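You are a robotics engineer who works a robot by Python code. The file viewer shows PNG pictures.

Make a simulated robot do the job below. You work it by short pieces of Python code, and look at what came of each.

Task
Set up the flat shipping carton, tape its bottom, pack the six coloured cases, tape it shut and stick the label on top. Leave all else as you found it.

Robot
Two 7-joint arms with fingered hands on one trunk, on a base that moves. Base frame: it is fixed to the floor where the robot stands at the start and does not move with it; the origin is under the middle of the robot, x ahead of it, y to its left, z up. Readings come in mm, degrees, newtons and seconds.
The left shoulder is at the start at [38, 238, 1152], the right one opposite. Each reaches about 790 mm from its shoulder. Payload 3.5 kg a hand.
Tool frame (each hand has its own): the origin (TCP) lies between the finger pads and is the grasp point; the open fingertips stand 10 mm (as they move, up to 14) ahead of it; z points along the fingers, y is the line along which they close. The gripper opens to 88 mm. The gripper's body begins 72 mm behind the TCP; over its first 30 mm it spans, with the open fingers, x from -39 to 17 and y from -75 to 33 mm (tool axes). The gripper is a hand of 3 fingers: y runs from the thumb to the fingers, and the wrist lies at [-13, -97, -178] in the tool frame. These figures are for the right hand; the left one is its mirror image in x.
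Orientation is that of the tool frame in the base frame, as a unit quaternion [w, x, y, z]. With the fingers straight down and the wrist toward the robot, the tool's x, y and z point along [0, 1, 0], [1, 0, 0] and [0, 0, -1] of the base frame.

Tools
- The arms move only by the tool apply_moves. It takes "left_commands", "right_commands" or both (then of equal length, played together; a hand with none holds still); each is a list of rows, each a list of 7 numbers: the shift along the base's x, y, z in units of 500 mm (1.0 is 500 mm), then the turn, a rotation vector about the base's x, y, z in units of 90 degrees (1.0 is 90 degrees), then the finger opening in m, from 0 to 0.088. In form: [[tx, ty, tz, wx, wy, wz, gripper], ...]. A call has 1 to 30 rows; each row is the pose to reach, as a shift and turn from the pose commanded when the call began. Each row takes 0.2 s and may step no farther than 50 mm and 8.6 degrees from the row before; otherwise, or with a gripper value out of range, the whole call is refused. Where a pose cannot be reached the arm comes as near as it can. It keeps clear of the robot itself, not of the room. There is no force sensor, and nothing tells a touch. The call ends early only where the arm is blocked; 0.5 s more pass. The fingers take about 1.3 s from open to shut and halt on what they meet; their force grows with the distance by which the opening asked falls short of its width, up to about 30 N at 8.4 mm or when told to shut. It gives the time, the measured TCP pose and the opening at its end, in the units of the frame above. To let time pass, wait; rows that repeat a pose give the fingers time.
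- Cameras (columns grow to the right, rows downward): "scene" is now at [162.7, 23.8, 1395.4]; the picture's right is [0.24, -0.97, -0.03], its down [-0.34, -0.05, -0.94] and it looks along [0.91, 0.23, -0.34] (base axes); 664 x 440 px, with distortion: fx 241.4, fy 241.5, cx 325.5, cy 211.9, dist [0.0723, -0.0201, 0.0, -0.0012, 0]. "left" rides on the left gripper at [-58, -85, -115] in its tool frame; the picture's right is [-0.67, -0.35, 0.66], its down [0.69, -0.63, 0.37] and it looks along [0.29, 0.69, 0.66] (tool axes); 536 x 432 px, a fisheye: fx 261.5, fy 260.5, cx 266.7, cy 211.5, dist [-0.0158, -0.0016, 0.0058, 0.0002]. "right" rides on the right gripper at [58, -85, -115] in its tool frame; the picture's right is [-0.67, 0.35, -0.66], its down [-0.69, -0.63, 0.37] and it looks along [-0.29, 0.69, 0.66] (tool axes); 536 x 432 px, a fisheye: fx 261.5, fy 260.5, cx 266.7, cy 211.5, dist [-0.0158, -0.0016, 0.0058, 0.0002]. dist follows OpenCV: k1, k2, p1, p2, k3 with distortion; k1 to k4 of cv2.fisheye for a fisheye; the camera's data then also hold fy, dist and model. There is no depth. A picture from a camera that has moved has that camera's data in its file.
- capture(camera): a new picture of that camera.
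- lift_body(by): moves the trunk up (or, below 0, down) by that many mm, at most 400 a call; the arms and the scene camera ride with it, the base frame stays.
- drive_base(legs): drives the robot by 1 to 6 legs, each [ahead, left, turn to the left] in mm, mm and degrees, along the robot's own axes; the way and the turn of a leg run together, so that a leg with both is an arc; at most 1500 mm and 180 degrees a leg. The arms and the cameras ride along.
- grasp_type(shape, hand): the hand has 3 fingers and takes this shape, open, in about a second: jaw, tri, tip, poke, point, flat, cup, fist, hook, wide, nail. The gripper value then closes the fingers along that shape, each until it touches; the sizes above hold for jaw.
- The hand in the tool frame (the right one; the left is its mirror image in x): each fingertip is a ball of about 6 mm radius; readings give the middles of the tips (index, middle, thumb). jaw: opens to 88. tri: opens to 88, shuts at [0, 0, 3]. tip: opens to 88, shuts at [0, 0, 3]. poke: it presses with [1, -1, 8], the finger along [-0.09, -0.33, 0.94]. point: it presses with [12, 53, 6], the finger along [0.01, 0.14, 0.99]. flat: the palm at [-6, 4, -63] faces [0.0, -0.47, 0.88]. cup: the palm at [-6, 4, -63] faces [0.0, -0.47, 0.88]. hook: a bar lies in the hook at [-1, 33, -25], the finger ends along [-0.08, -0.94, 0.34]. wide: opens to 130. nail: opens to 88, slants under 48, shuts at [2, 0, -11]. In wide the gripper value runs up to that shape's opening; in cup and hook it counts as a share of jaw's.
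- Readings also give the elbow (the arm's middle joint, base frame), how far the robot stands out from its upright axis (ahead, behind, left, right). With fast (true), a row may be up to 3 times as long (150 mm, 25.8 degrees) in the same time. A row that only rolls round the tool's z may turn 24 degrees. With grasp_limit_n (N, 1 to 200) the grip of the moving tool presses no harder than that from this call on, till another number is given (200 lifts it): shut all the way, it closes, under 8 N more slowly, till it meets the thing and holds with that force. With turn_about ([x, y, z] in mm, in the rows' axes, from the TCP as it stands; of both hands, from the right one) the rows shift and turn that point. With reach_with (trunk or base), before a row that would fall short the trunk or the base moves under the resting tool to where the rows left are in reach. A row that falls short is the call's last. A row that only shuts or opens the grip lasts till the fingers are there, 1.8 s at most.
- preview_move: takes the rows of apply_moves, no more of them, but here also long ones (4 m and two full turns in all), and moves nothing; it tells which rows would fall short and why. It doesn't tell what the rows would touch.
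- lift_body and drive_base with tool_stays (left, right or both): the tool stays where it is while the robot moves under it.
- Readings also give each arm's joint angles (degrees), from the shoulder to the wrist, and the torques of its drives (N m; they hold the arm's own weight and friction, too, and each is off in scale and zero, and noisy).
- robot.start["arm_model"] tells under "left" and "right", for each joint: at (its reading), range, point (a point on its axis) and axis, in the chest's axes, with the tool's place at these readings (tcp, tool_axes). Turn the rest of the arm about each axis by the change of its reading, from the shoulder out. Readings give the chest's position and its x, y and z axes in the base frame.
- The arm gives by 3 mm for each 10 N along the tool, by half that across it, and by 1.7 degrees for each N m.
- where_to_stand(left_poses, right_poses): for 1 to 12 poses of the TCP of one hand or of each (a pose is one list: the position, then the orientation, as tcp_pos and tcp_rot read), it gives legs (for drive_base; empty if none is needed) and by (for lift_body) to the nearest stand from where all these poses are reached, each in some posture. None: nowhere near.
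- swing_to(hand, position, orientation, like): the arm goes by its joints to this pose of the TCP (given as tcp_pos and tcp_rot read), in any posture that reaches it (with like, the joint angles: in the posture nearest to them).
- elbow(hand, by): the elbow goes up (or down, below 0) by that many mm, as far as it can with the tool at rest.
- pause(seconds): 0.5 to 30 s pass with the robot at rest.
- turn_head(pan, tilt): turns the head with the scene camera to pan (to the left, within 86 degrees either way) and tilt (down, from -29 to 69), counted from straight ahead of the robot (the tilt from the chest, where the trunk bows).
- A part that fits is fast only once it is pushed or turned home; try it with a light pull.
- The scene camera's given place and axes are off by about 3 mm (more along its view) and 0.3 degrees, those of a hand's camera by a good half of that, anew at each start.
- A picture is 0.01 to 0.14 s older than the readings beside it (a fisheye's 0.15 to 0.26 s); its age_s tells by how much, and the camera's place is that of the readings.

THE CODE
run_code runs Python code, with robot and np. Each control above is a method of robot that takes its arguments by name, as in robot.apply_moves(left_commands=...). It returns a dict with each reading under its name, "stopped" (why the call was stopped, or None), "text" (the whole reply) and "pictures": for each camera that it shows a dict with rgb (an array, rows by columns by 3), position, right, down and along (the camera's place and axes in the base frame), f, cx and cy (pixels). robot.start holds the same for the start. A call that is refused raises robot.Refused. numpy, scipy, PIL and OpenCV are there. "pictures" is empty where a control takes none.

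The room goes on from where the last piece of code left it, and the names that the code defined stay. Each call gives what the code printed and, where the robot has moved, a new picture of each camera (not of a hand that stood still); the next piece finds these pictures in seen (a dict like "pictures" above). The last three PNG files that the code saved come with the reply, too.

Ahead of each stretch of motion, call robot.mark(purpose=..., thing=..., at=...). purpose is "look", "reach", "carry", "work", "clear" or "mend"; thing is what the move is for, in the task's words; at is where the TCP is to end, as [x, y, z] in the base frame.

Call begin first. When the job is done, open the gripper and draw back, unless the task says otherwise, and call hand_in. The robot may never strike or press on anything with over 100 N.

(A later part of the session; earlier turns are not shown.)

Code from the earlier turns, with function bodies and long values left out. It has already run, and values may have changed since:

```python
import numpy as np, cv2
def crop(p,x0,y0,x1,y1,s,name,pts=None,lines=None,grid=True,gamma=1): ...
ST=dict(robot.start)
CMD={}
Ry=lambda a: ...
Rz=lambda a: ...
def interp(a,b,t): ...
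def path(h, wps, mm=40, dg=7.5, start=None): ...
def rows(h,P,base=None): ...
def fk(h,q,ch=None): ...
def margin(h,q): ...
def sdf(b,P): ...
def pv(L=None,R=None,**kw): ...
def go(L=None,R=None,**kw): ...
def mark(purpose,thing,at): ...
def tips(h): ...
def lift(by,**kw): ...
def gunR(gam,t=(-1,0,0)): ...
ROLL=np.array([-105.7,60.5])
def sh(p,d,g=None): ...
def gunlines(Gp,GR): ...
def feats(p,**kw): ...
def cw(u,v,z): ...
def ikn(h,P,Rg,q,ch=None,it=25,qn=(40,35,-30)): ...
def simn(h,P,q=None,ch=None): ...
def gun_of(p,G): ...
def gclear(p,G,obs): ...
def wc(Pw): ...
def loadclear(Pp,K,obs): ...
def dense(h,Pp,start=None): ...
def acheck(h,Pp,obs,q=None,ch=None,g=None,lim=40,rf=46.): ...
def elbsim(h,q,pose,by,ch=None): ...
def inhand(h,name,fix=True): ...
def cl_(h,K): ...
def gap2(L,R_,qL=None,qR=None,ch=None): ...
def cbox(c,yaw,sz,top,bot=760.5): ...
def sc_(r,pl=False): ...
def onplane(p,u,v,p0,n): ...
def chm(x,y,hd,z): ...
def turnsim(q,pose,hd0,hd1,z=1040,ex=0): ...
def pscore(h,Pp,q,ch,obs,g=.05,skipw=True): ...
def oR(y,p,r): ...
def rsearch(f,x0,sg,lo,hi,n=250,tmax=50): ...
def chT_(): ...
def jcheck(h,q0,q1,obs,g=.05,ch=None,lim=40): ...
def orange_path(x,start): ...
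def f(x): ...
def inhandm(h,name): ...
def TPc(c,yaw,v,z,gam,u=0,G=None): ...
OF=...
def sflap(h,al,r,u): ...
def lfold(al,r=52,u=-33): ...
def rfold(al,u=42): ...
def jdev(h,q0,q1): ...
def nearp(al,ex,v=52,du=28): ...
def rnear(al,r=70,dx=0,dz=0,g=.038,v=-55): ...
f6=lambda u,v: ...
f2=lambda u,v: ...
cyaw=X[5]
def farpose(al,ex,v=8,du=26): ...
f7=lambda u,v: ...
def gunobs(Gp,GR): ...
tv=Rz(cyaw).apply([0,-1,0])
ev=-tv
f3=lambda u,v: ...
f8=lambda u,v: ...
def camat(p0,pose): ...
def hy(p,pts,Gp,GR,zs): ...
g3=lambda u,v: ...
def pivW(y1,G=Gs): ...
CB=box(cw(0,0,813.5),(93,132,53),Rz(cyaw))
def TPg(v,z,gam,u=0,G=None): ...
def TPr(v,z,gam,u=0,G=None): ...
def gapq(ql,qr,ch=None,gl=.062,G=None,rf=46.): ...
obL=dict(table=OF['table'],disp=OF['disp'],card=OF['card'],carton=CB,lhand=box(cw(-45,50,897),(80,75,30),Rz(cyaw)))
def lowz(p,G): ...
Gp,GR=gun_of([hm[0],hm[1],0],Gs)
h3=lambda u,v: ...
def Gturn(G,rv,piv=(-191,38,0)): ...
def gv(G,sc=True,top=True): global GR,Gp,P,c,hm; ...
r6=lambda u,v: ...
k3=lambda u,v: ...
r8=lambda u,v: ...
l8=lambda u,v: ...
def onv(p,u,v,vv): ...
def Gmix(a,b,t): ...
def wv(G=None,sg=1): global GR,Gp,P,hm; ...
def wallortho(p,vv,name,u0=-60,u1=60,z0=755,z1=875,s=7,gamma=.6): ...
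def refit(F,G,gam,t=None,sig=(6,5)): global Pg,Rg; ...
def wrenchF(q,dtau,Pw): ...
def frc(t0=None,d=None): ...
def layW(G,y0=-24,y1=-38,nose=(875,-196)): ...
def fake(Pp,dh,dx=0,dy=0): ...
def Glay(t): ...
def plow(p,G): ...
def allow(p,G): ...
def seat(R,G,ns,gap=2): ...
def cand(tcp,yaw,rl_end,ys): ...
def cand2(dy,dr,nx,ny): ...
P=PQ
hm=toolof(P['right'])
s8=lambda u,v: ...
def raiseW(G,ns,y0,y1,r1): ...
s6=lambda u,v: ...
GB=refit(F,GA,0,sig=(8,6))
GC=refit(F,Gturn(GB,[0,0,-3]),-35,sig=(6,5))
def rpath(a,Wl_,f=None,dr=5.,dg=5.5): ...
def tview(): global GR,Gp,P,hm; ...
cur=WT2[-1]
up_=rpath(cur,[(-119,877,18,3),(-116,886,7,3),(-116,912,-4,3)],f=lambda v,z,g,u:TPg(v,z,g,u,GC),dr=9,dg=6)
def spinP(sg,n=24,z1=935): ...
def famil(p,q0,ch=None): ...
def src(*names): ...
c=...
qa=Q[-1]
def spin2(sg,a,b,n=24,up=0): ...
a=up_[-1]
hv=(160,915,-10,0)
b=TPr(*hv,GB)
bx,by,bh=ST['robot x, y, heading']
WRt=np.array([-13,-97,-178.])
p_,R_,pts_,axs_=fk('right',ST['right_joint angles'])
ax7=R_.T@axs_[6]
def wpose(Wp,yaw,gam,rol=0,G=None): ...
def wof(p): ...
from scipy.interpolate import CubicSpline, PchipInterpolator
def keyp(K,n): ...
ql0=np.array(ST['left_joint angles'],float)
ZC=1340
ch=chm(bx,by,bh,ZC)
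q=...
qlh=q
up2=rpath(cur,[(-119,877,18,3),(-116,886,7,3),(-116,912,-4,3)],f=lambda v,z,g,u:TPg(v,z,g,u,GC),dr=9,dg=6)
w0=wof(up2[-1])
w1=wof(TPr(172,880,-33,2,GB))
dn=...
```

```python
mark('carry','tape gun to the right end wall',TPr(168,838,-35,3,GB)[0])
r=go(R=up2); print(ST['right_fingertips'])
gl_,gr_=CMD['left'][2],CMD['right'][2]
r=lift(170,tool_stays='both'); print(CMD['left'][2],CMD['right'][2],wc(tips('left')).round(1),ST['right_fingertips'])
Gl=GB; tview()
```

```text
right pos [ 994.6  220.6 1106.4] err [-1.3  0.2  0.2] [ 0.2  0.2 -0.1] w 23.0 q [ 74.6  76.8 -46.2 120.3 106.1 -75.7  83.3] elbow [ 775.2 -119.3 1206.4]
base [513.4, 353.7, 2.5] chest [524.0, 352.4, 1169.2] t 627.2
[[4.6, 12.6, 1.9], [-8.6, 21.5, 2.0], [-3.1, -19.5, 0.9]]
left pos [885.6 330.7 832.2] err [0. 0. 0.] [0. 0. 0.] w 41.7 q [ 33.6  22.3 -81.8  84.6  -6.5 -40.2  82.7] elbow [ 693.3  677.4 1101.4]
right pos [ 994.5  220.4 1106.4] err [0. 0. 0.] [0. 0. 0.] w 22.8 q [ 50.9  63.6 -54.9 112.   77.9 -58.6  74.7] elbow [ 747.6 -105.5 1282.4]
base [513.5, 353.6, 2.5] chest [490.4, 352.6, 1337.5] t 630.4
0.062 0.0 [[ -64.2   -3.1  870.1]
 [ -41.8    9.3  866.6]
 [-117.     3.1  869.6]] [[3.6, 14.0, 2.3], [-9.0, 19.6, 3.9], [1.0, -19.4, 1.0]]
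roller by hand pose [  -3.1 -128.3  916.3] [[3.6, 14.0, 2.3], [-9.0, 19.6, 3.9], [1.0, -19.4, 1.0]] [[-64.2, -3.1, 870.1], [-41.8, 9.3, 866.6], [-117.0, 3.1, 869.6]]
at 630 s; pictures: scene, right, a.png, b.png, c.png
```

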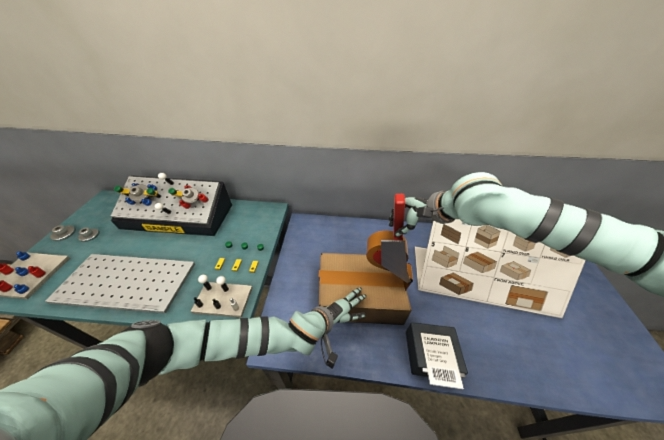

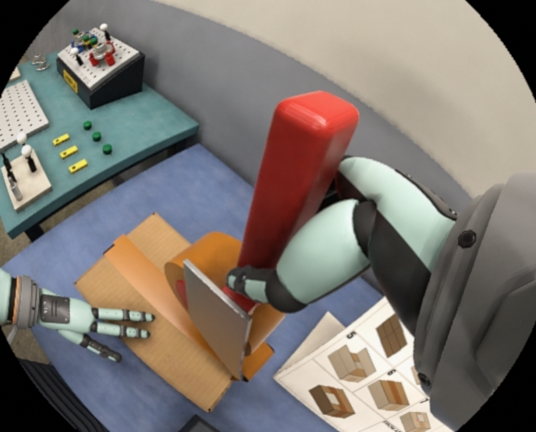

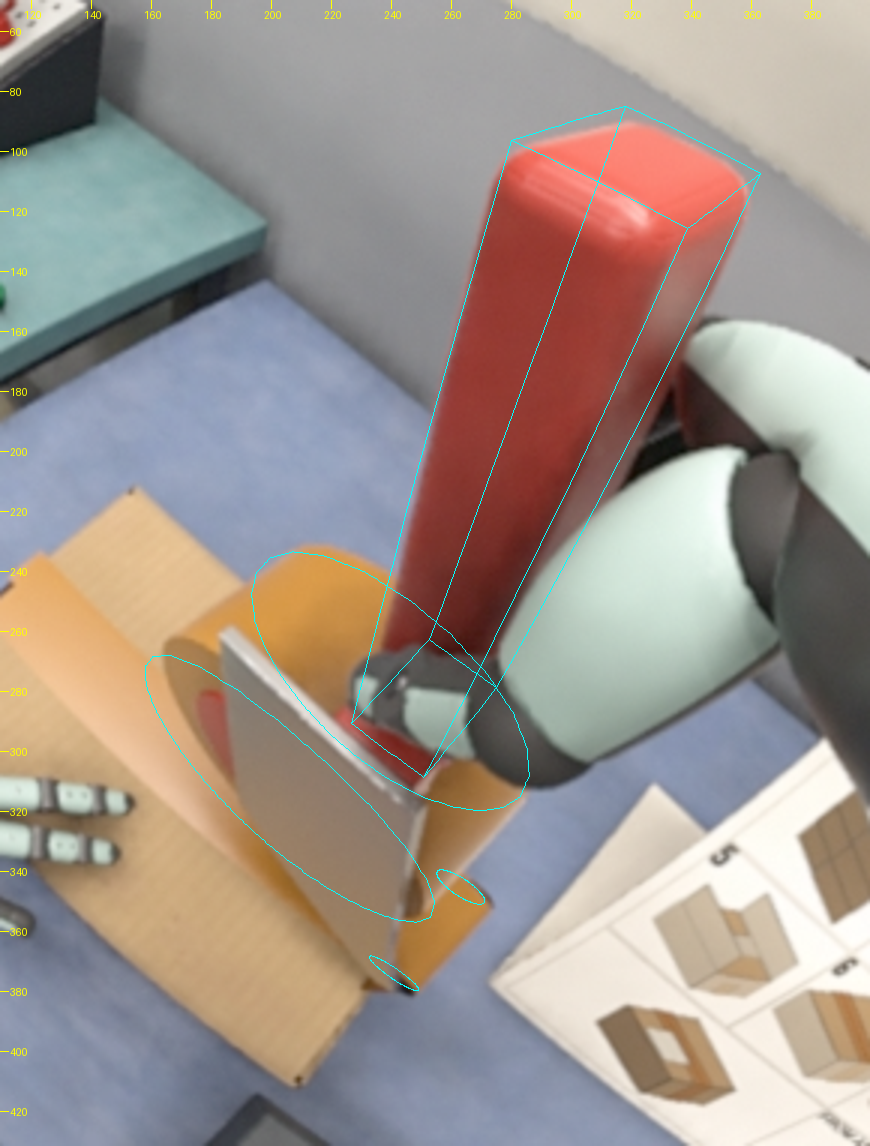

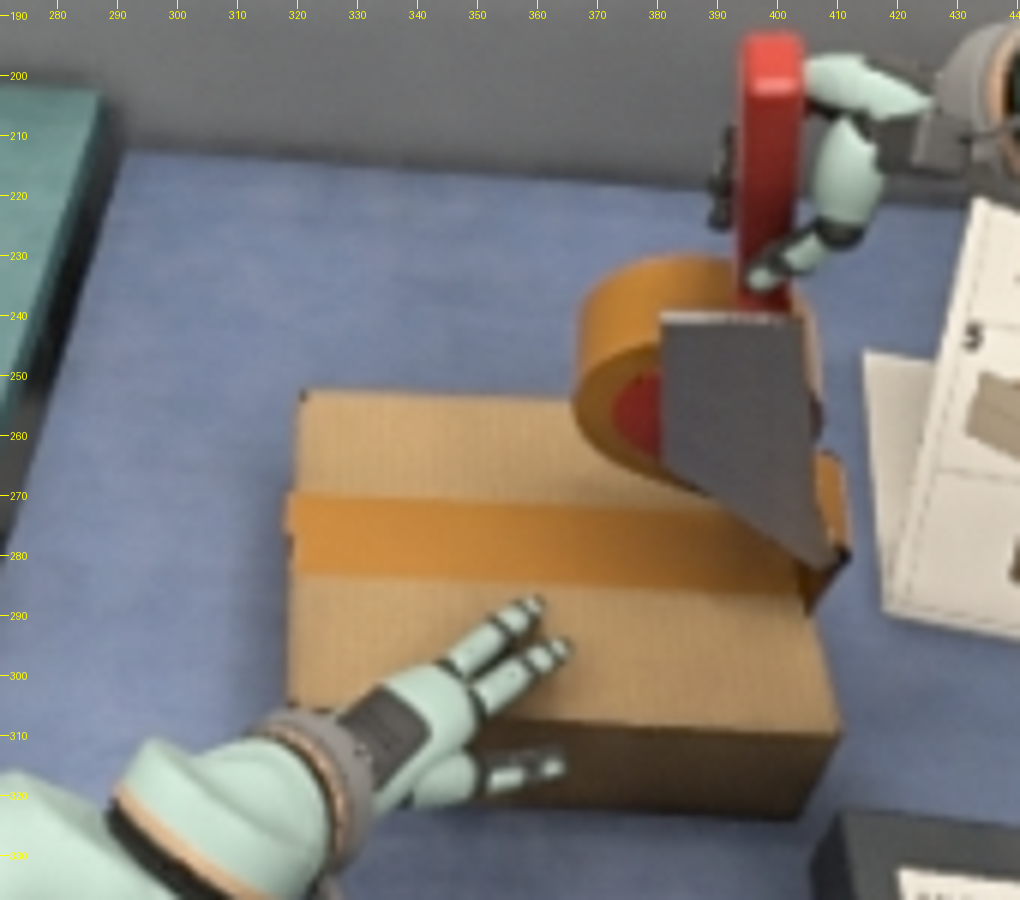

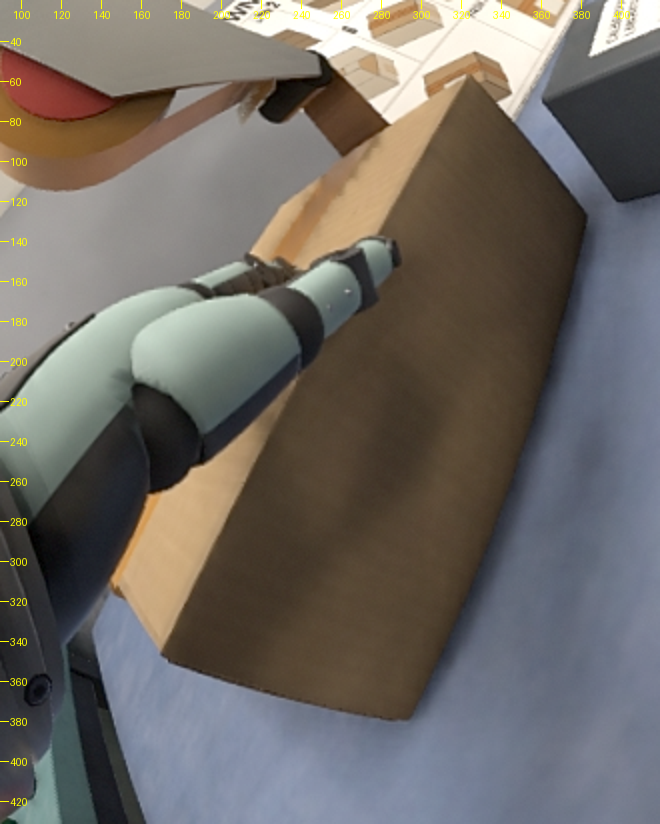

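```python
crop(P['left'],190,30,310,130,9,'/tmp/a.png',gamma=.6)
rol=11
w0=wof(CMD['right']); w1=wof(TPr(174,882,-33,2,GB))
gq=gun_of(CMD['right'],GB)[1]; g0=np.degrees(np.arcsin(gq.apply([0,1,0])[2])); print(w0.round(),g0)
K=[[*w0,0,g0,0],[930,175,1268,22,-20,rol*.3],[955,185,1268,65,-30,rol],[995,140,1266,112,-33,rol],[1045,50,1255,156,-33,rol*.55],[*w1,180,-33,0]]
Ps=keyp(K,32)
dn=rpath((174,882,-33,2),[(172,838,-35,3),(160,820,-35,3)],f=TPr,dr=22,dg=5.5)
dn2=rpath((160,820,-35,3),[(130,812,-35,3),(130,866,-35,3)],f=TPr,dr=25,dg=5.5)
print(pv(R=Ps+dn+dn2))
Q=acheck('right',Ps+dn+dn2,{**OF,'carton':CB},lim=120); ql1=np.array(ST['left_joint angles'])
print([gapq(ql1,q,G=GB)[1][0] for q in Q[::2]])
def cylclear(p,G,b):
    a_,R_=gun_of(p,G); t=np.linspace(0,6.28,48)
    X_=np.vstack([np.stack([ROLL[0]+54*np.cos(t),ROLL[1]+54*np.sin(t),np.full(48,z)],1) for z in(-24,0,24)]+[np.array([[-180,18,-28],[-180,80,-28],[-70,70,-28],[5,0,-28],[-125,75,-28]])])
    return round(float(sdf(b,R_.apply(X_)+a_).min()))
print([cylclear(p,GB,OF['card']) for p in Ps[::4]+dn+dn2],[cylclear(p,GB,OF['disp']) for p in dn+dn2],[cylclear(p,GB,OF['table']) for p in dn+dn2])
print([wc(gun_of(p,GB)[0]).round().tolist() for p in Ps[::3]])
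```

```text
[ 923.  121. 1268.] -7.728634661251283
right hand would fall short: row 24 (row 24: the arm is stretched; short by 24.0 mm and 304.0 degrees; another posture of the arm reaches the last pose; with reach_with the robot looks for a place from which the rows are in reach)
right fingertips at the last pose, as now bent (base frame): [[988.0, -7.0, 1001.0], [978.0, 6.0, 1000.0], [1018.0, 3.0, 1006.0]]
right n 41 err 0.002 margin 19 qend [  56.   47.  -54.   54.  135. -143. -121.] elb [ 796.  -37. 1248.] {'card': (63, 'cam', 37)}
[100, 84, 73, 69, 72, 78, 89, 103, 123, 144, 164, 168, 160, 159, 165, 179, 186, 188, 165, 149, 146]
[143, 141, 116, 81, 95, 93, 65, 57, 40, 33, 25, 18, 18, 18, 27, 36, 45] [93, 88, 86, 85, 85, 84, 85, 86, 89] [103, 88, 73, 55, 51, 47, 65, 83, 101]
[[-1.0, -126.0, 915.0], [-3.0, -121.0, 913.0], [4.0, -127.0, 914.0], [22.0, -139.0, 918.0], [61.0, -127.0, 923.0], [95.0, -102.0, 926.0], [108.0, -84.0, 927.0], [96.0, -79.0, 924.0], [65.0, -97.0, 919.0], [35.0, -126.0, 909.0], [6.0, -162.0, 889.0]]
at 630 s; pictures: scene, a.png
```

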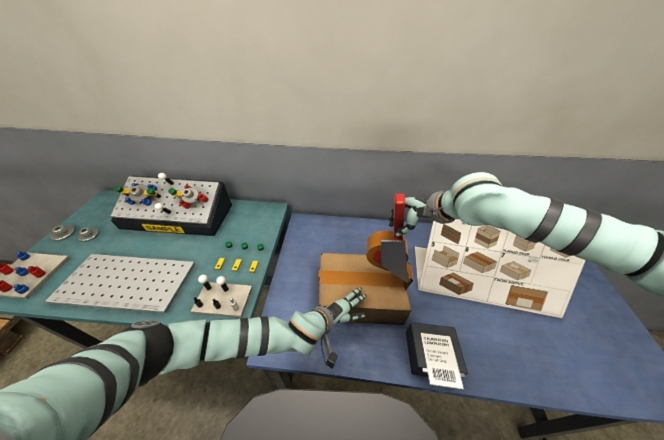

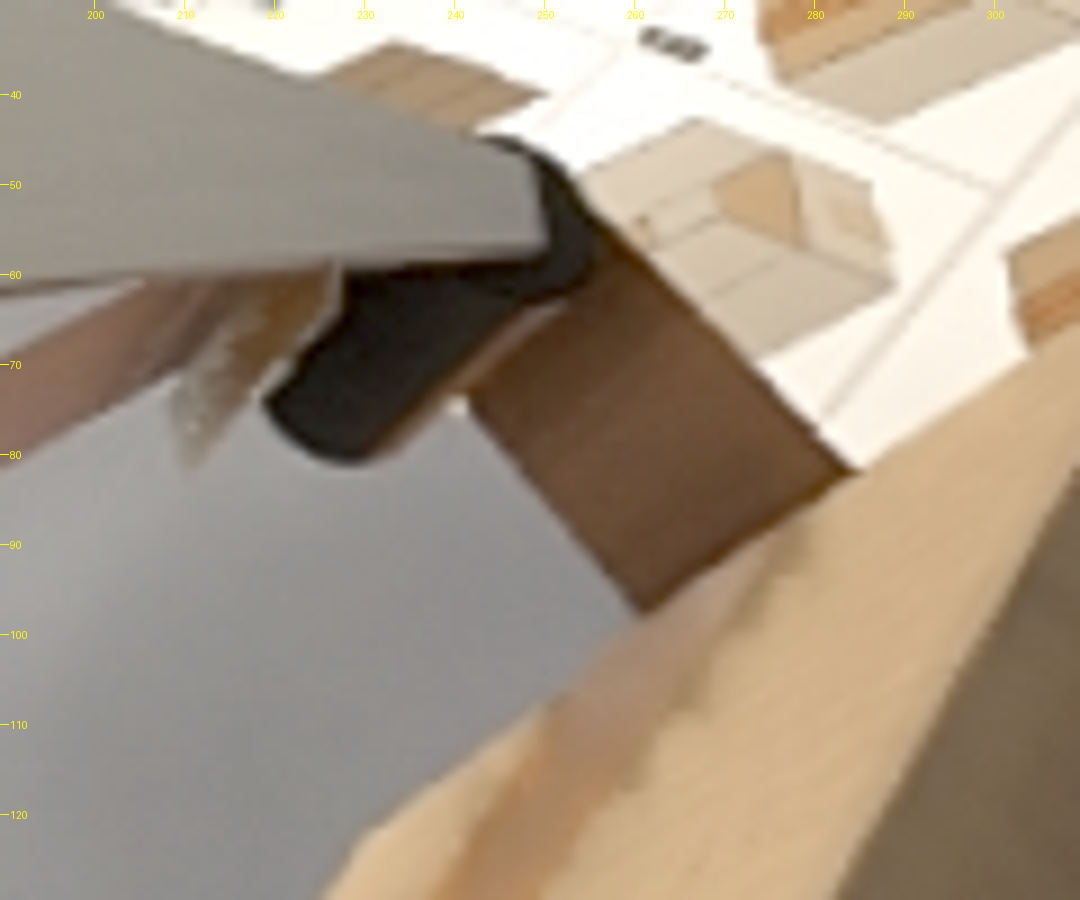

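```python
def pvu(h,Pp):
    idx=np.unique(np.round(np.linspace(0,len(Pp)-1,min(len(Pp),30))).astype(int)); rw=np.array(rows(h,[Pp[i] for i in idx])); prev=np.zeros(3)
    for r_ in rw:
        v=r_[3:6]; n=np.linalg.norm(v)
        if n>1e-6:
            alt=v*(1-4/n)
            if np.linalg.norm(alt-prev)<np.linalg.norm(v-prev): r_[3:6]=alt
        prev=r_[3:6].copy()
    return robot.preview_move(**{h+'_commands':rw.tolist()})['text']
t=pvu('right',Ps+dn+dn2); print(t)
if 'fall short' not in t or 'no row' in t.lower():
    r=go(R=Ps[:19]); print(ST['right_fingertips']); tview()
```

```text
every row is in reach
right fingertips at the last pose, as now bent (base frame): [[988.0, -7.0, 1001.0], [978.0, 6.0, 1000.0], [1018.0, 3.0, 1006.0]]
right pos [ 958.6  167.6 1067.1] err [-1.1  0.7 -0.3] [-0.1 -0.1  0.2] w 22.7 q [ 60.   54.4 -60.5  93.5 127.1 -99.  -43.9] elbow [ 790.8  -60.1 1286.3]
base [513.4, 353.6, 2.5] chest [490.5, 352.4, 1337.5] t 634.7
[[5.3, 11.4, 1.4], [-9.0, 21.6, 2.7], [-0.9, -19.9, 0.8]]
roller by hand pose [106.9 -82.9 926.8] [[5.3, 11.4, 1.4], [-9.0, 21.6, 2.7], [-0.9, -19.9, 0.8]] [[-64.0, -2.2, 870.2], [-42.9, 9.6, 866.6], [-117.0, 3.1, 870.4]]
at 635 s; pictures: scene, right, left, a.png, b.png, c.png
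```

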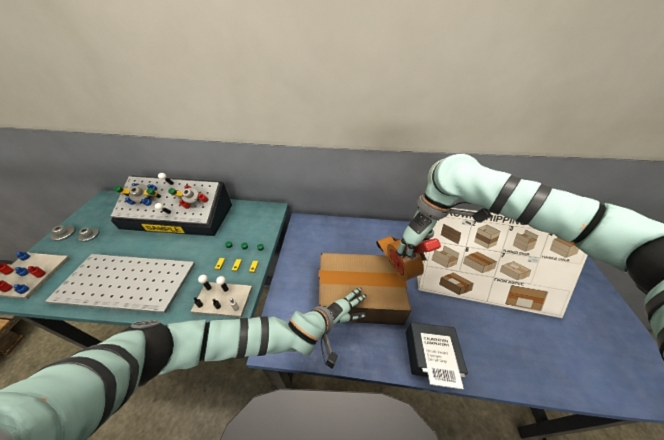

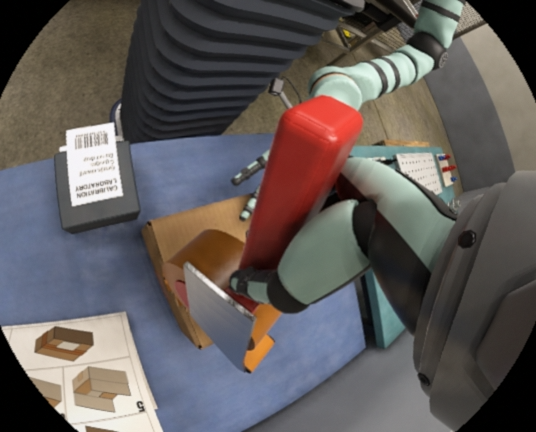

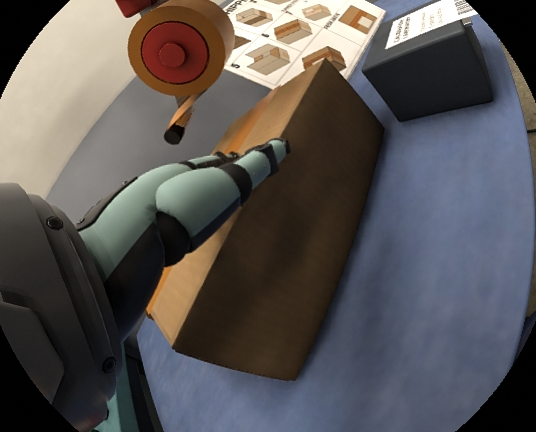

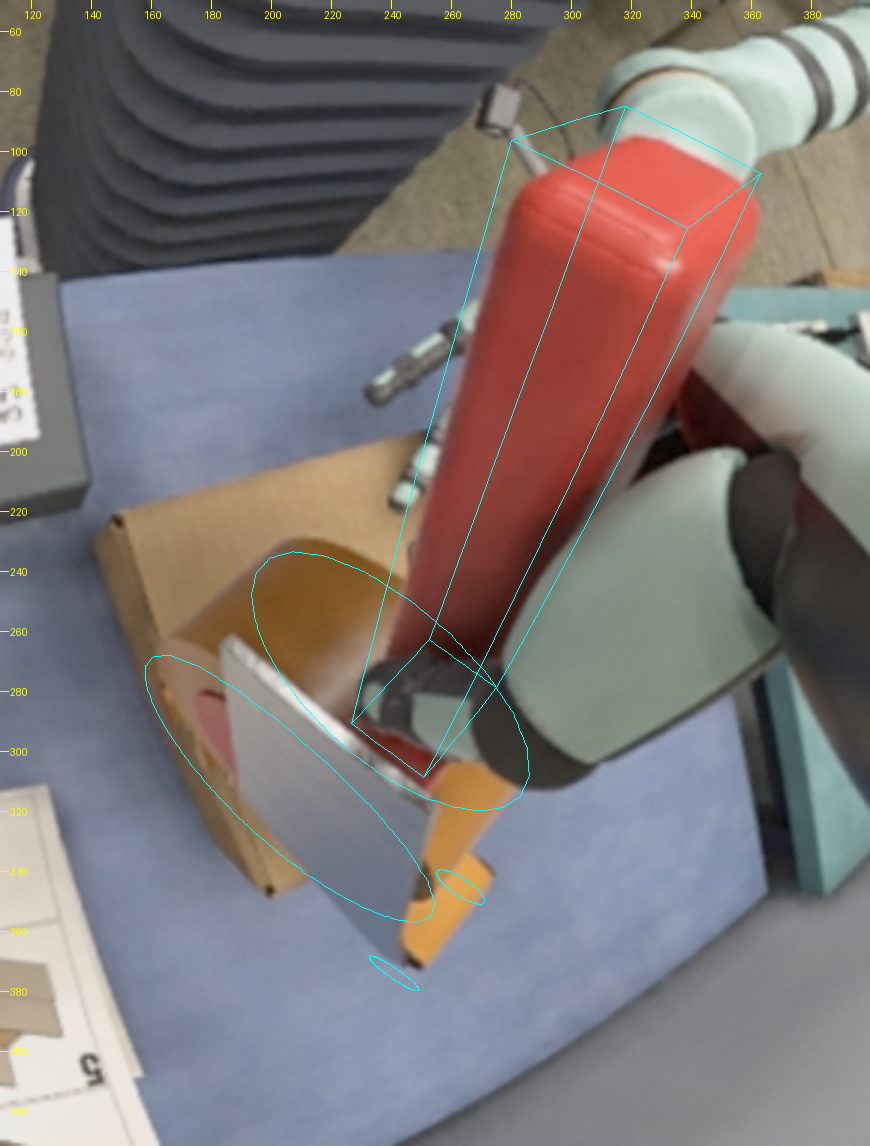

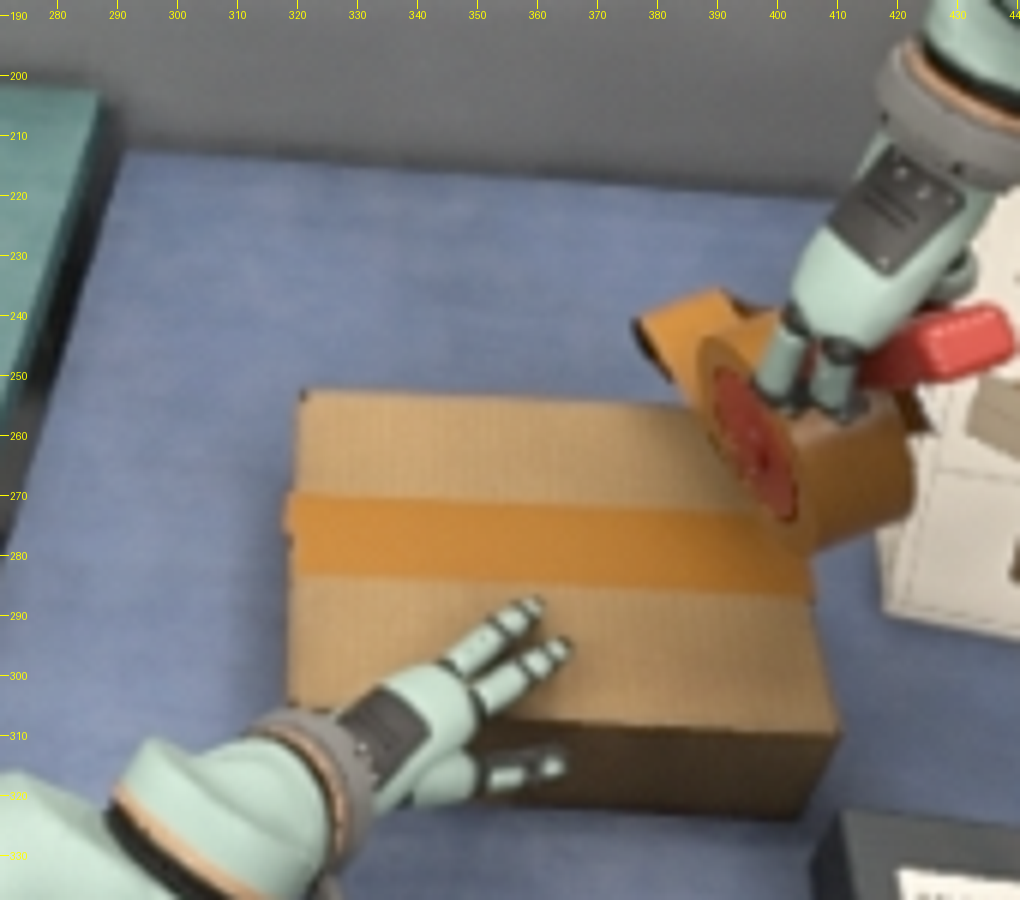

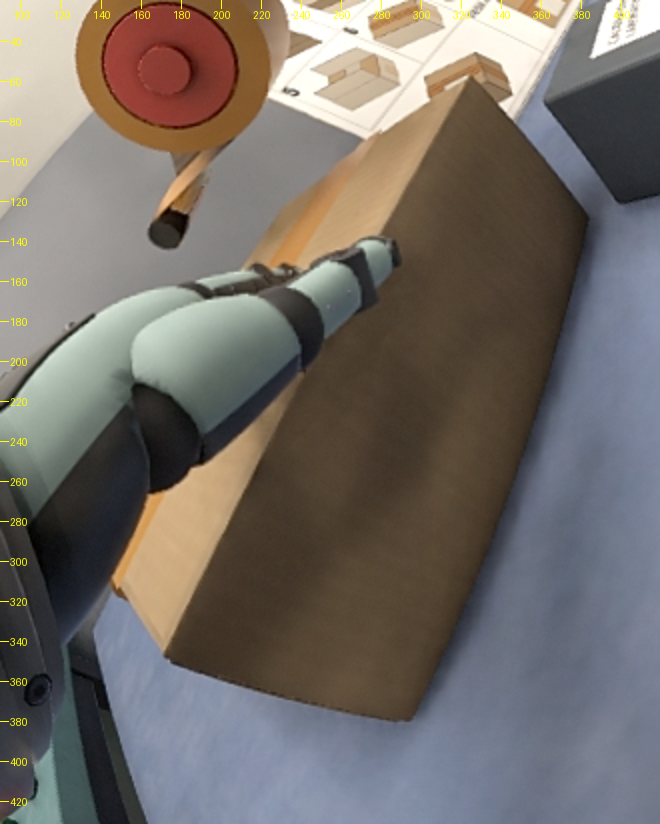

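```python
Pr=Ps[19:]+dn
Lp=sh(CMD['left'],[0,0,-5.5]); Pl=[CMD['left']]*(len(Pr)-3)+[interp(CMD['left'],Lp,t) for t in(.4,.8,1)]
r=go(L=Pl,R=Pr); print(ST['right_fingertips'],wc(tips('left')).round(1))
tau0=np.array(ST['right_joint torques']); print(tau0)
gv(GB); crop(P['left'],230,0,400,130,6,'/tmp/c.png',gamma=.7,lines=gunlines(Gp,GR))
```

```text
left pos [887.2 328.7 831. ] err [ 1.6 -2.   4.3] [-0.6 -0.7 -0.1] w 41.0 q [ 32.7  21.9 -81.1  83.7  -9.  -38.9  83.1] elbow [ 691.6  671.4 1098.1]
right pos [1002.4  -29.   959.2] err [1.8 1.3 1.4] [ 0.2 -0.1  0.2] w 22.7 q [  53.3   42.   -50.9   41.   120.6 -134.4 -137.2] elbow [ 797.3  -19.1 1227.1]
base [513.5, 353.6, 2.5] chest [487.4, 350.8, 1338.4] t 639.4
[[5.3, 11.4, 1.4], [-8.7, 20.6, 3.1], [1.0, -19.2, 1.0]] [[ -62.3   -4.2  870.4]
 [ -40.1    6.6  868.8]
 [-115.9    1.5  868.8]]
[19.2  5.6  3.6  1.4  0.1 -0.4 -0.1]
roller by hand pose [995.1 117.2 821.9] [  -2.6 -162.5  821.9]
at 639 s; pictures: scene, right, left, a.png, b.png, c.png
```

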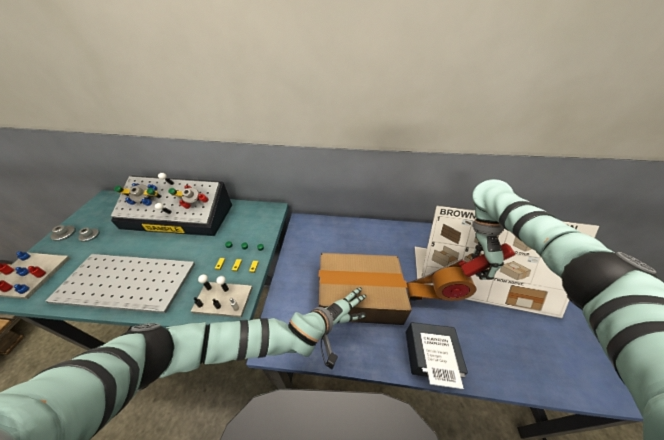

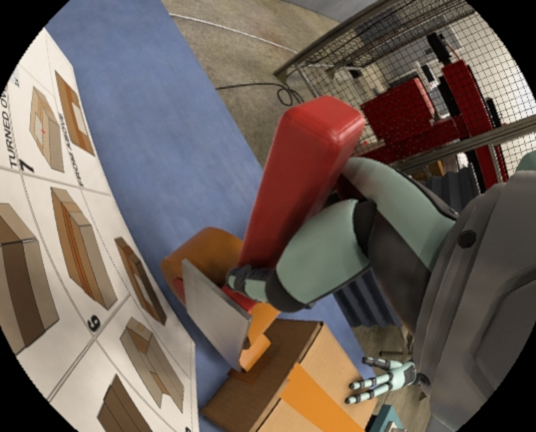

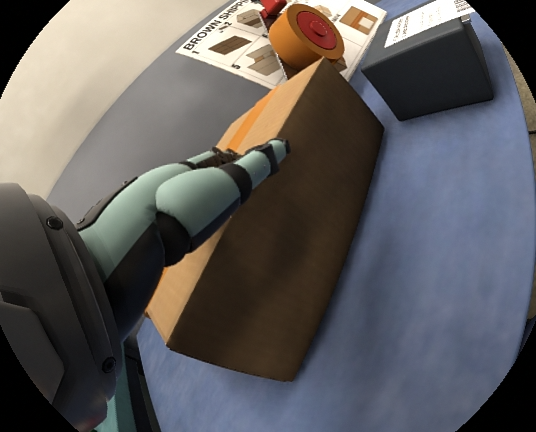

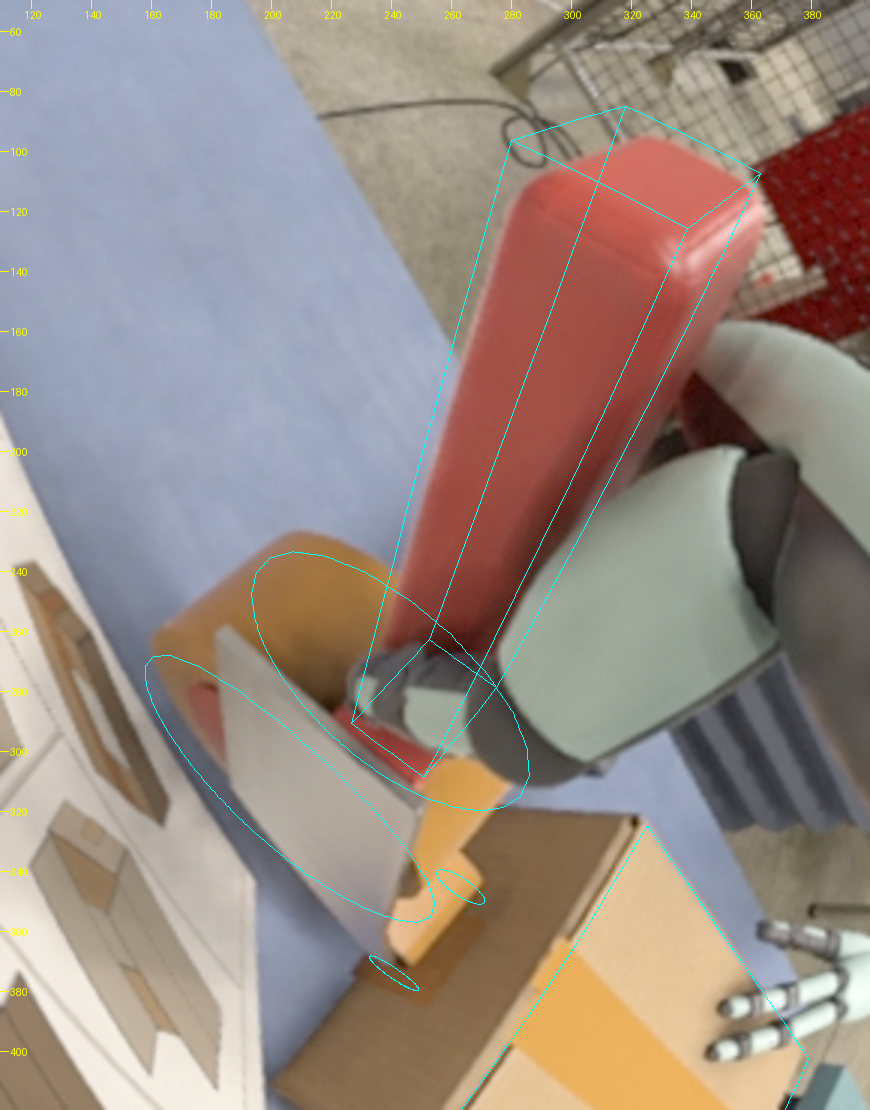

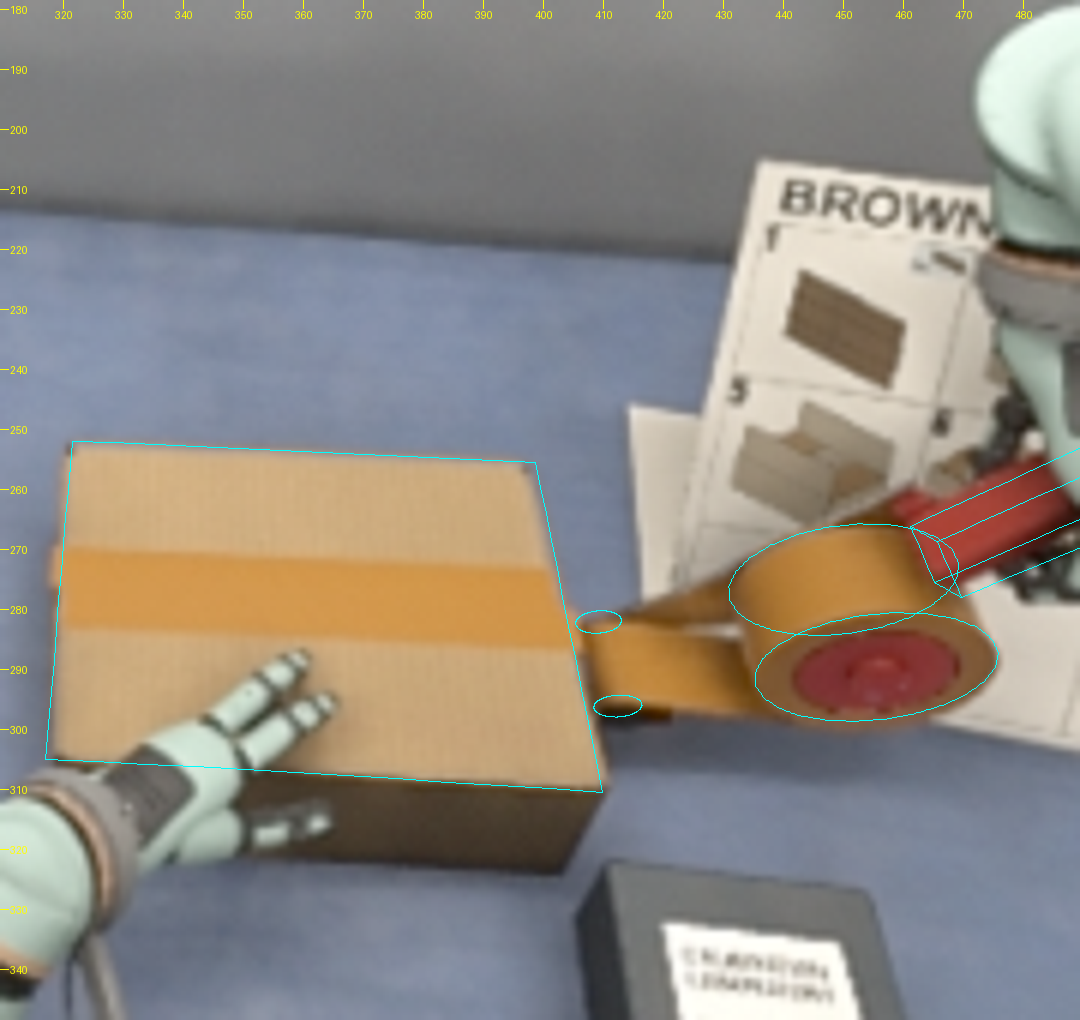

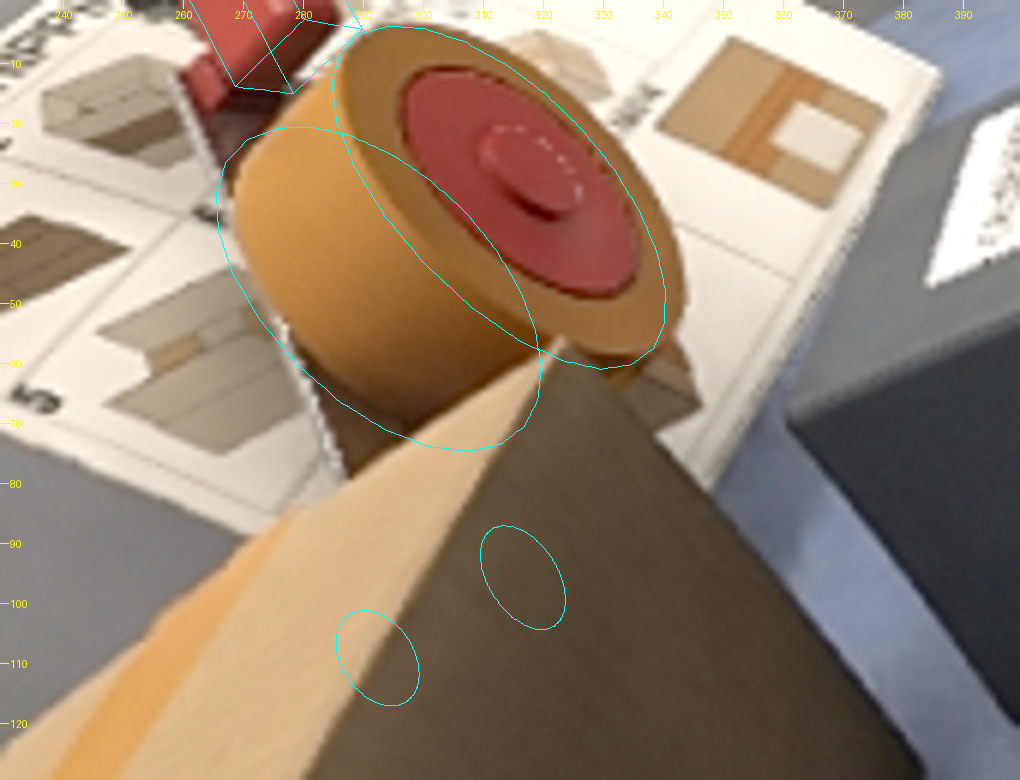

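```python
x0,y0=max(0,c[0]-100),max(0,c[1]-110); s6=lambda u,v:(x0+u/6-.5,y0+v/6-.5)
l6=lambda u,v:(230+u/6-.5,v/6-.5)
F=feats(P['right'],handle=[k3(503,230),k3(468,340),k3(420,510),k3(386,640),k3(762,230),k3(705,340),k3(630,475),k3(640,136),k3(720,165)],roll=[k3(305,531),k3(250,556),k3(180,608),k3(370,558)],rim_m=[k3(152,645),k3(168,705),k3(205,770)],roller=[k3(482,880),k3(447,925),k3(412,963)])
F+=feats(P['scene'],at_roll=[s6(878,675)],roll=[s6(850,526),s6(770,548)],rim=[s6(755,685),s6(880,731),s6(1000,660)],roller=[s6(592,660),s6(597,690)])
F+=feats(P['left'],rim=[l6(343,65),l6(420,30),l6(686,290),l6(620,357),l6(560,90)],rim_m=[l6(233,205),l6(270,310)])
GD=refit(F,GB,-35,t=-tv,sig=(8,6))
wallortho(P['right'],-131.5,'/tmp/a.png',u0=-100,u1=100,s=5)
print(cylclear([hm[0],hm[1],0],GD,OF['card']))
```

```text
roller [991.6 112.1 816.3] euler zyx [ 95.   57.2 -85. ]
[('rhandle', 0.6), ('rhandle', 0.5), ('rhandle', -0.4), ('rhandle', -1.7), ('rhandle', -0.3), ('rhandle', 0.1), ('rhandle', 0.6), ('rhandle', 0.0), ('rhandle', 0.9), ('rroll', 2.3), ('rroll', 1.5), ('rroll', 2.1), ('rroll', 1.5), ('rrim-', -1.1), ('rrim-', -0.7), ('rrim-', 1.9), ('rroller', 2.9), ('rroller', 0.1), ('rroller', -0.8), ('s@roll', 1.1), ('sroll', 1.2), ('sroll', 1.9), ('srim', 2.8), ('srim', -0.2), ('srim', -2.4), ('sroller', -1.4), ('sroller', -0.6), ('lrim', -0.7), ('lrim', -2.0), ('lrim', 0.5), ('lrim', -0.1), ('lrim', -0.3), ('lrim-', -0.9), ('lrim-', -0.1)]
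[-199.2   44.    -1.7] [-15.5   1.9   2.5]
roller in carton [  -6.3 -167.4  816.3] rot vs ideal (gun axes) [ 2.  -2.   2.2]
tips in gun [[-200.2, 52.2, 7.9], [-191.8, 43.6, 19.6], [-199.3, 40.2, -20.6]]
21
at 639 s; pictures: b.png, a.png
```

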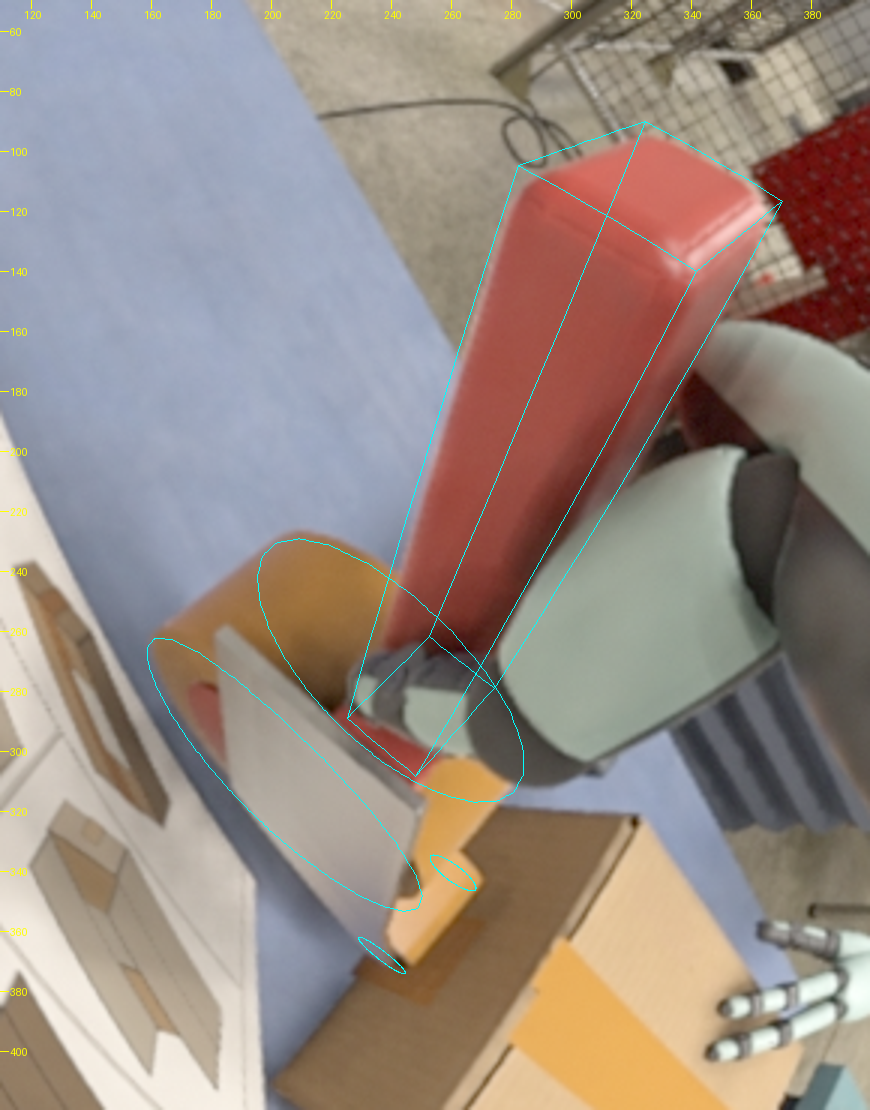

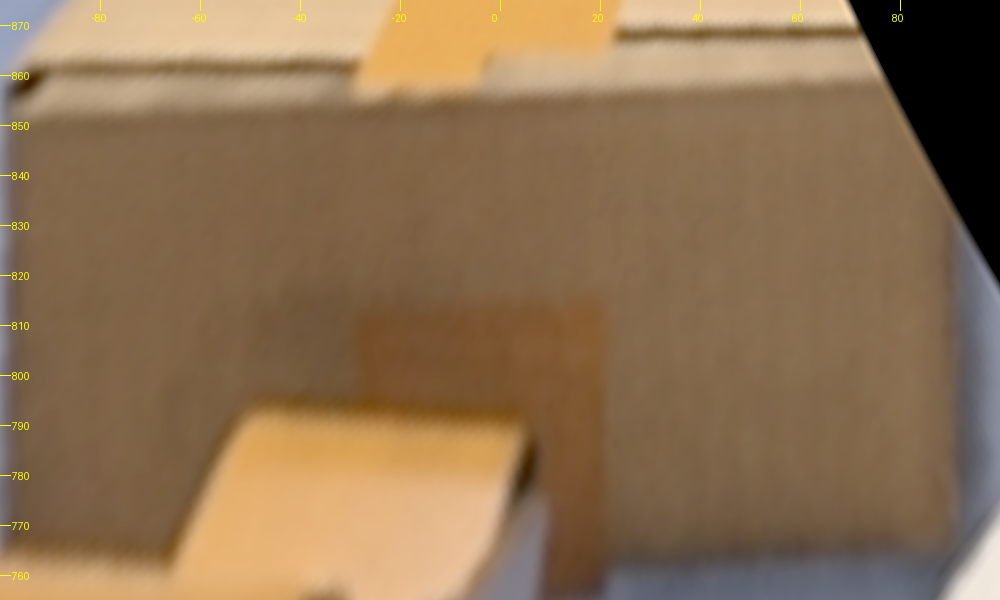

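```python
Gl=GD
def TQ(v,z,gam,u=0,G=None):
    c_=cw(-2,-133.3,0)+Rz(cyaw+1.2).apply([0,131.5,0]); return TPc(c_,cyaw+181.2,v,z,gam,u,G or Gl)
mark('work','tape leg on the right end wall',TQ(136,862,-35)[0])
Pp=path('right',[TQ(148,813,-35)+[7],TQ(135.5,812,-35)+[3.5],TQ(135.5,821,-35)+[3]],dg=3); print(len(Pp),[cylclear(p,GD,OF['card']) for p in Pp])
r=go(R=Pp); cur=(135.5,821,-35,0); wv(GD); frc(d=-ev); wallortho(P['right'],-133.3,'/tmp/a.png'); print(wc(tips('left')).round(1))
```

```text
9 [17, 12, 13, 13, 14, 14, 15, 17, 18]
right pos [1003.2   -8.7  959.2] err [-0.3 -0.9  0.2] [-0.8  0.1 -0.1] w 22.7 q [  51.5   43.4  -50.2   49.   120.6 -132.4 -135. ] elbow [ 787.8  -28.9 1226.7]
base [513.5, 353.6, 2.5] chest [488.9, 350.8, 1337.8] t 641.7
roller by hand pose [  -2.6 -142.1  821.6] [[5.3, 11.4, 1.4], [-7.4, 21.4, 3.1], [1.9, -18.4, 0.7]]
dtau [-0.53, -0.82, 0.87, 1.48, 0.93, 0.97, -0.37] F6,F7 [4.9 4. ]
[[ -64.2   -4.3  869.4]
 [ -41.5    7.4  868.1]
 [-115.7    1.2  869.4]]
at 642 s; pictures: scene, right, b.png, a.png
```

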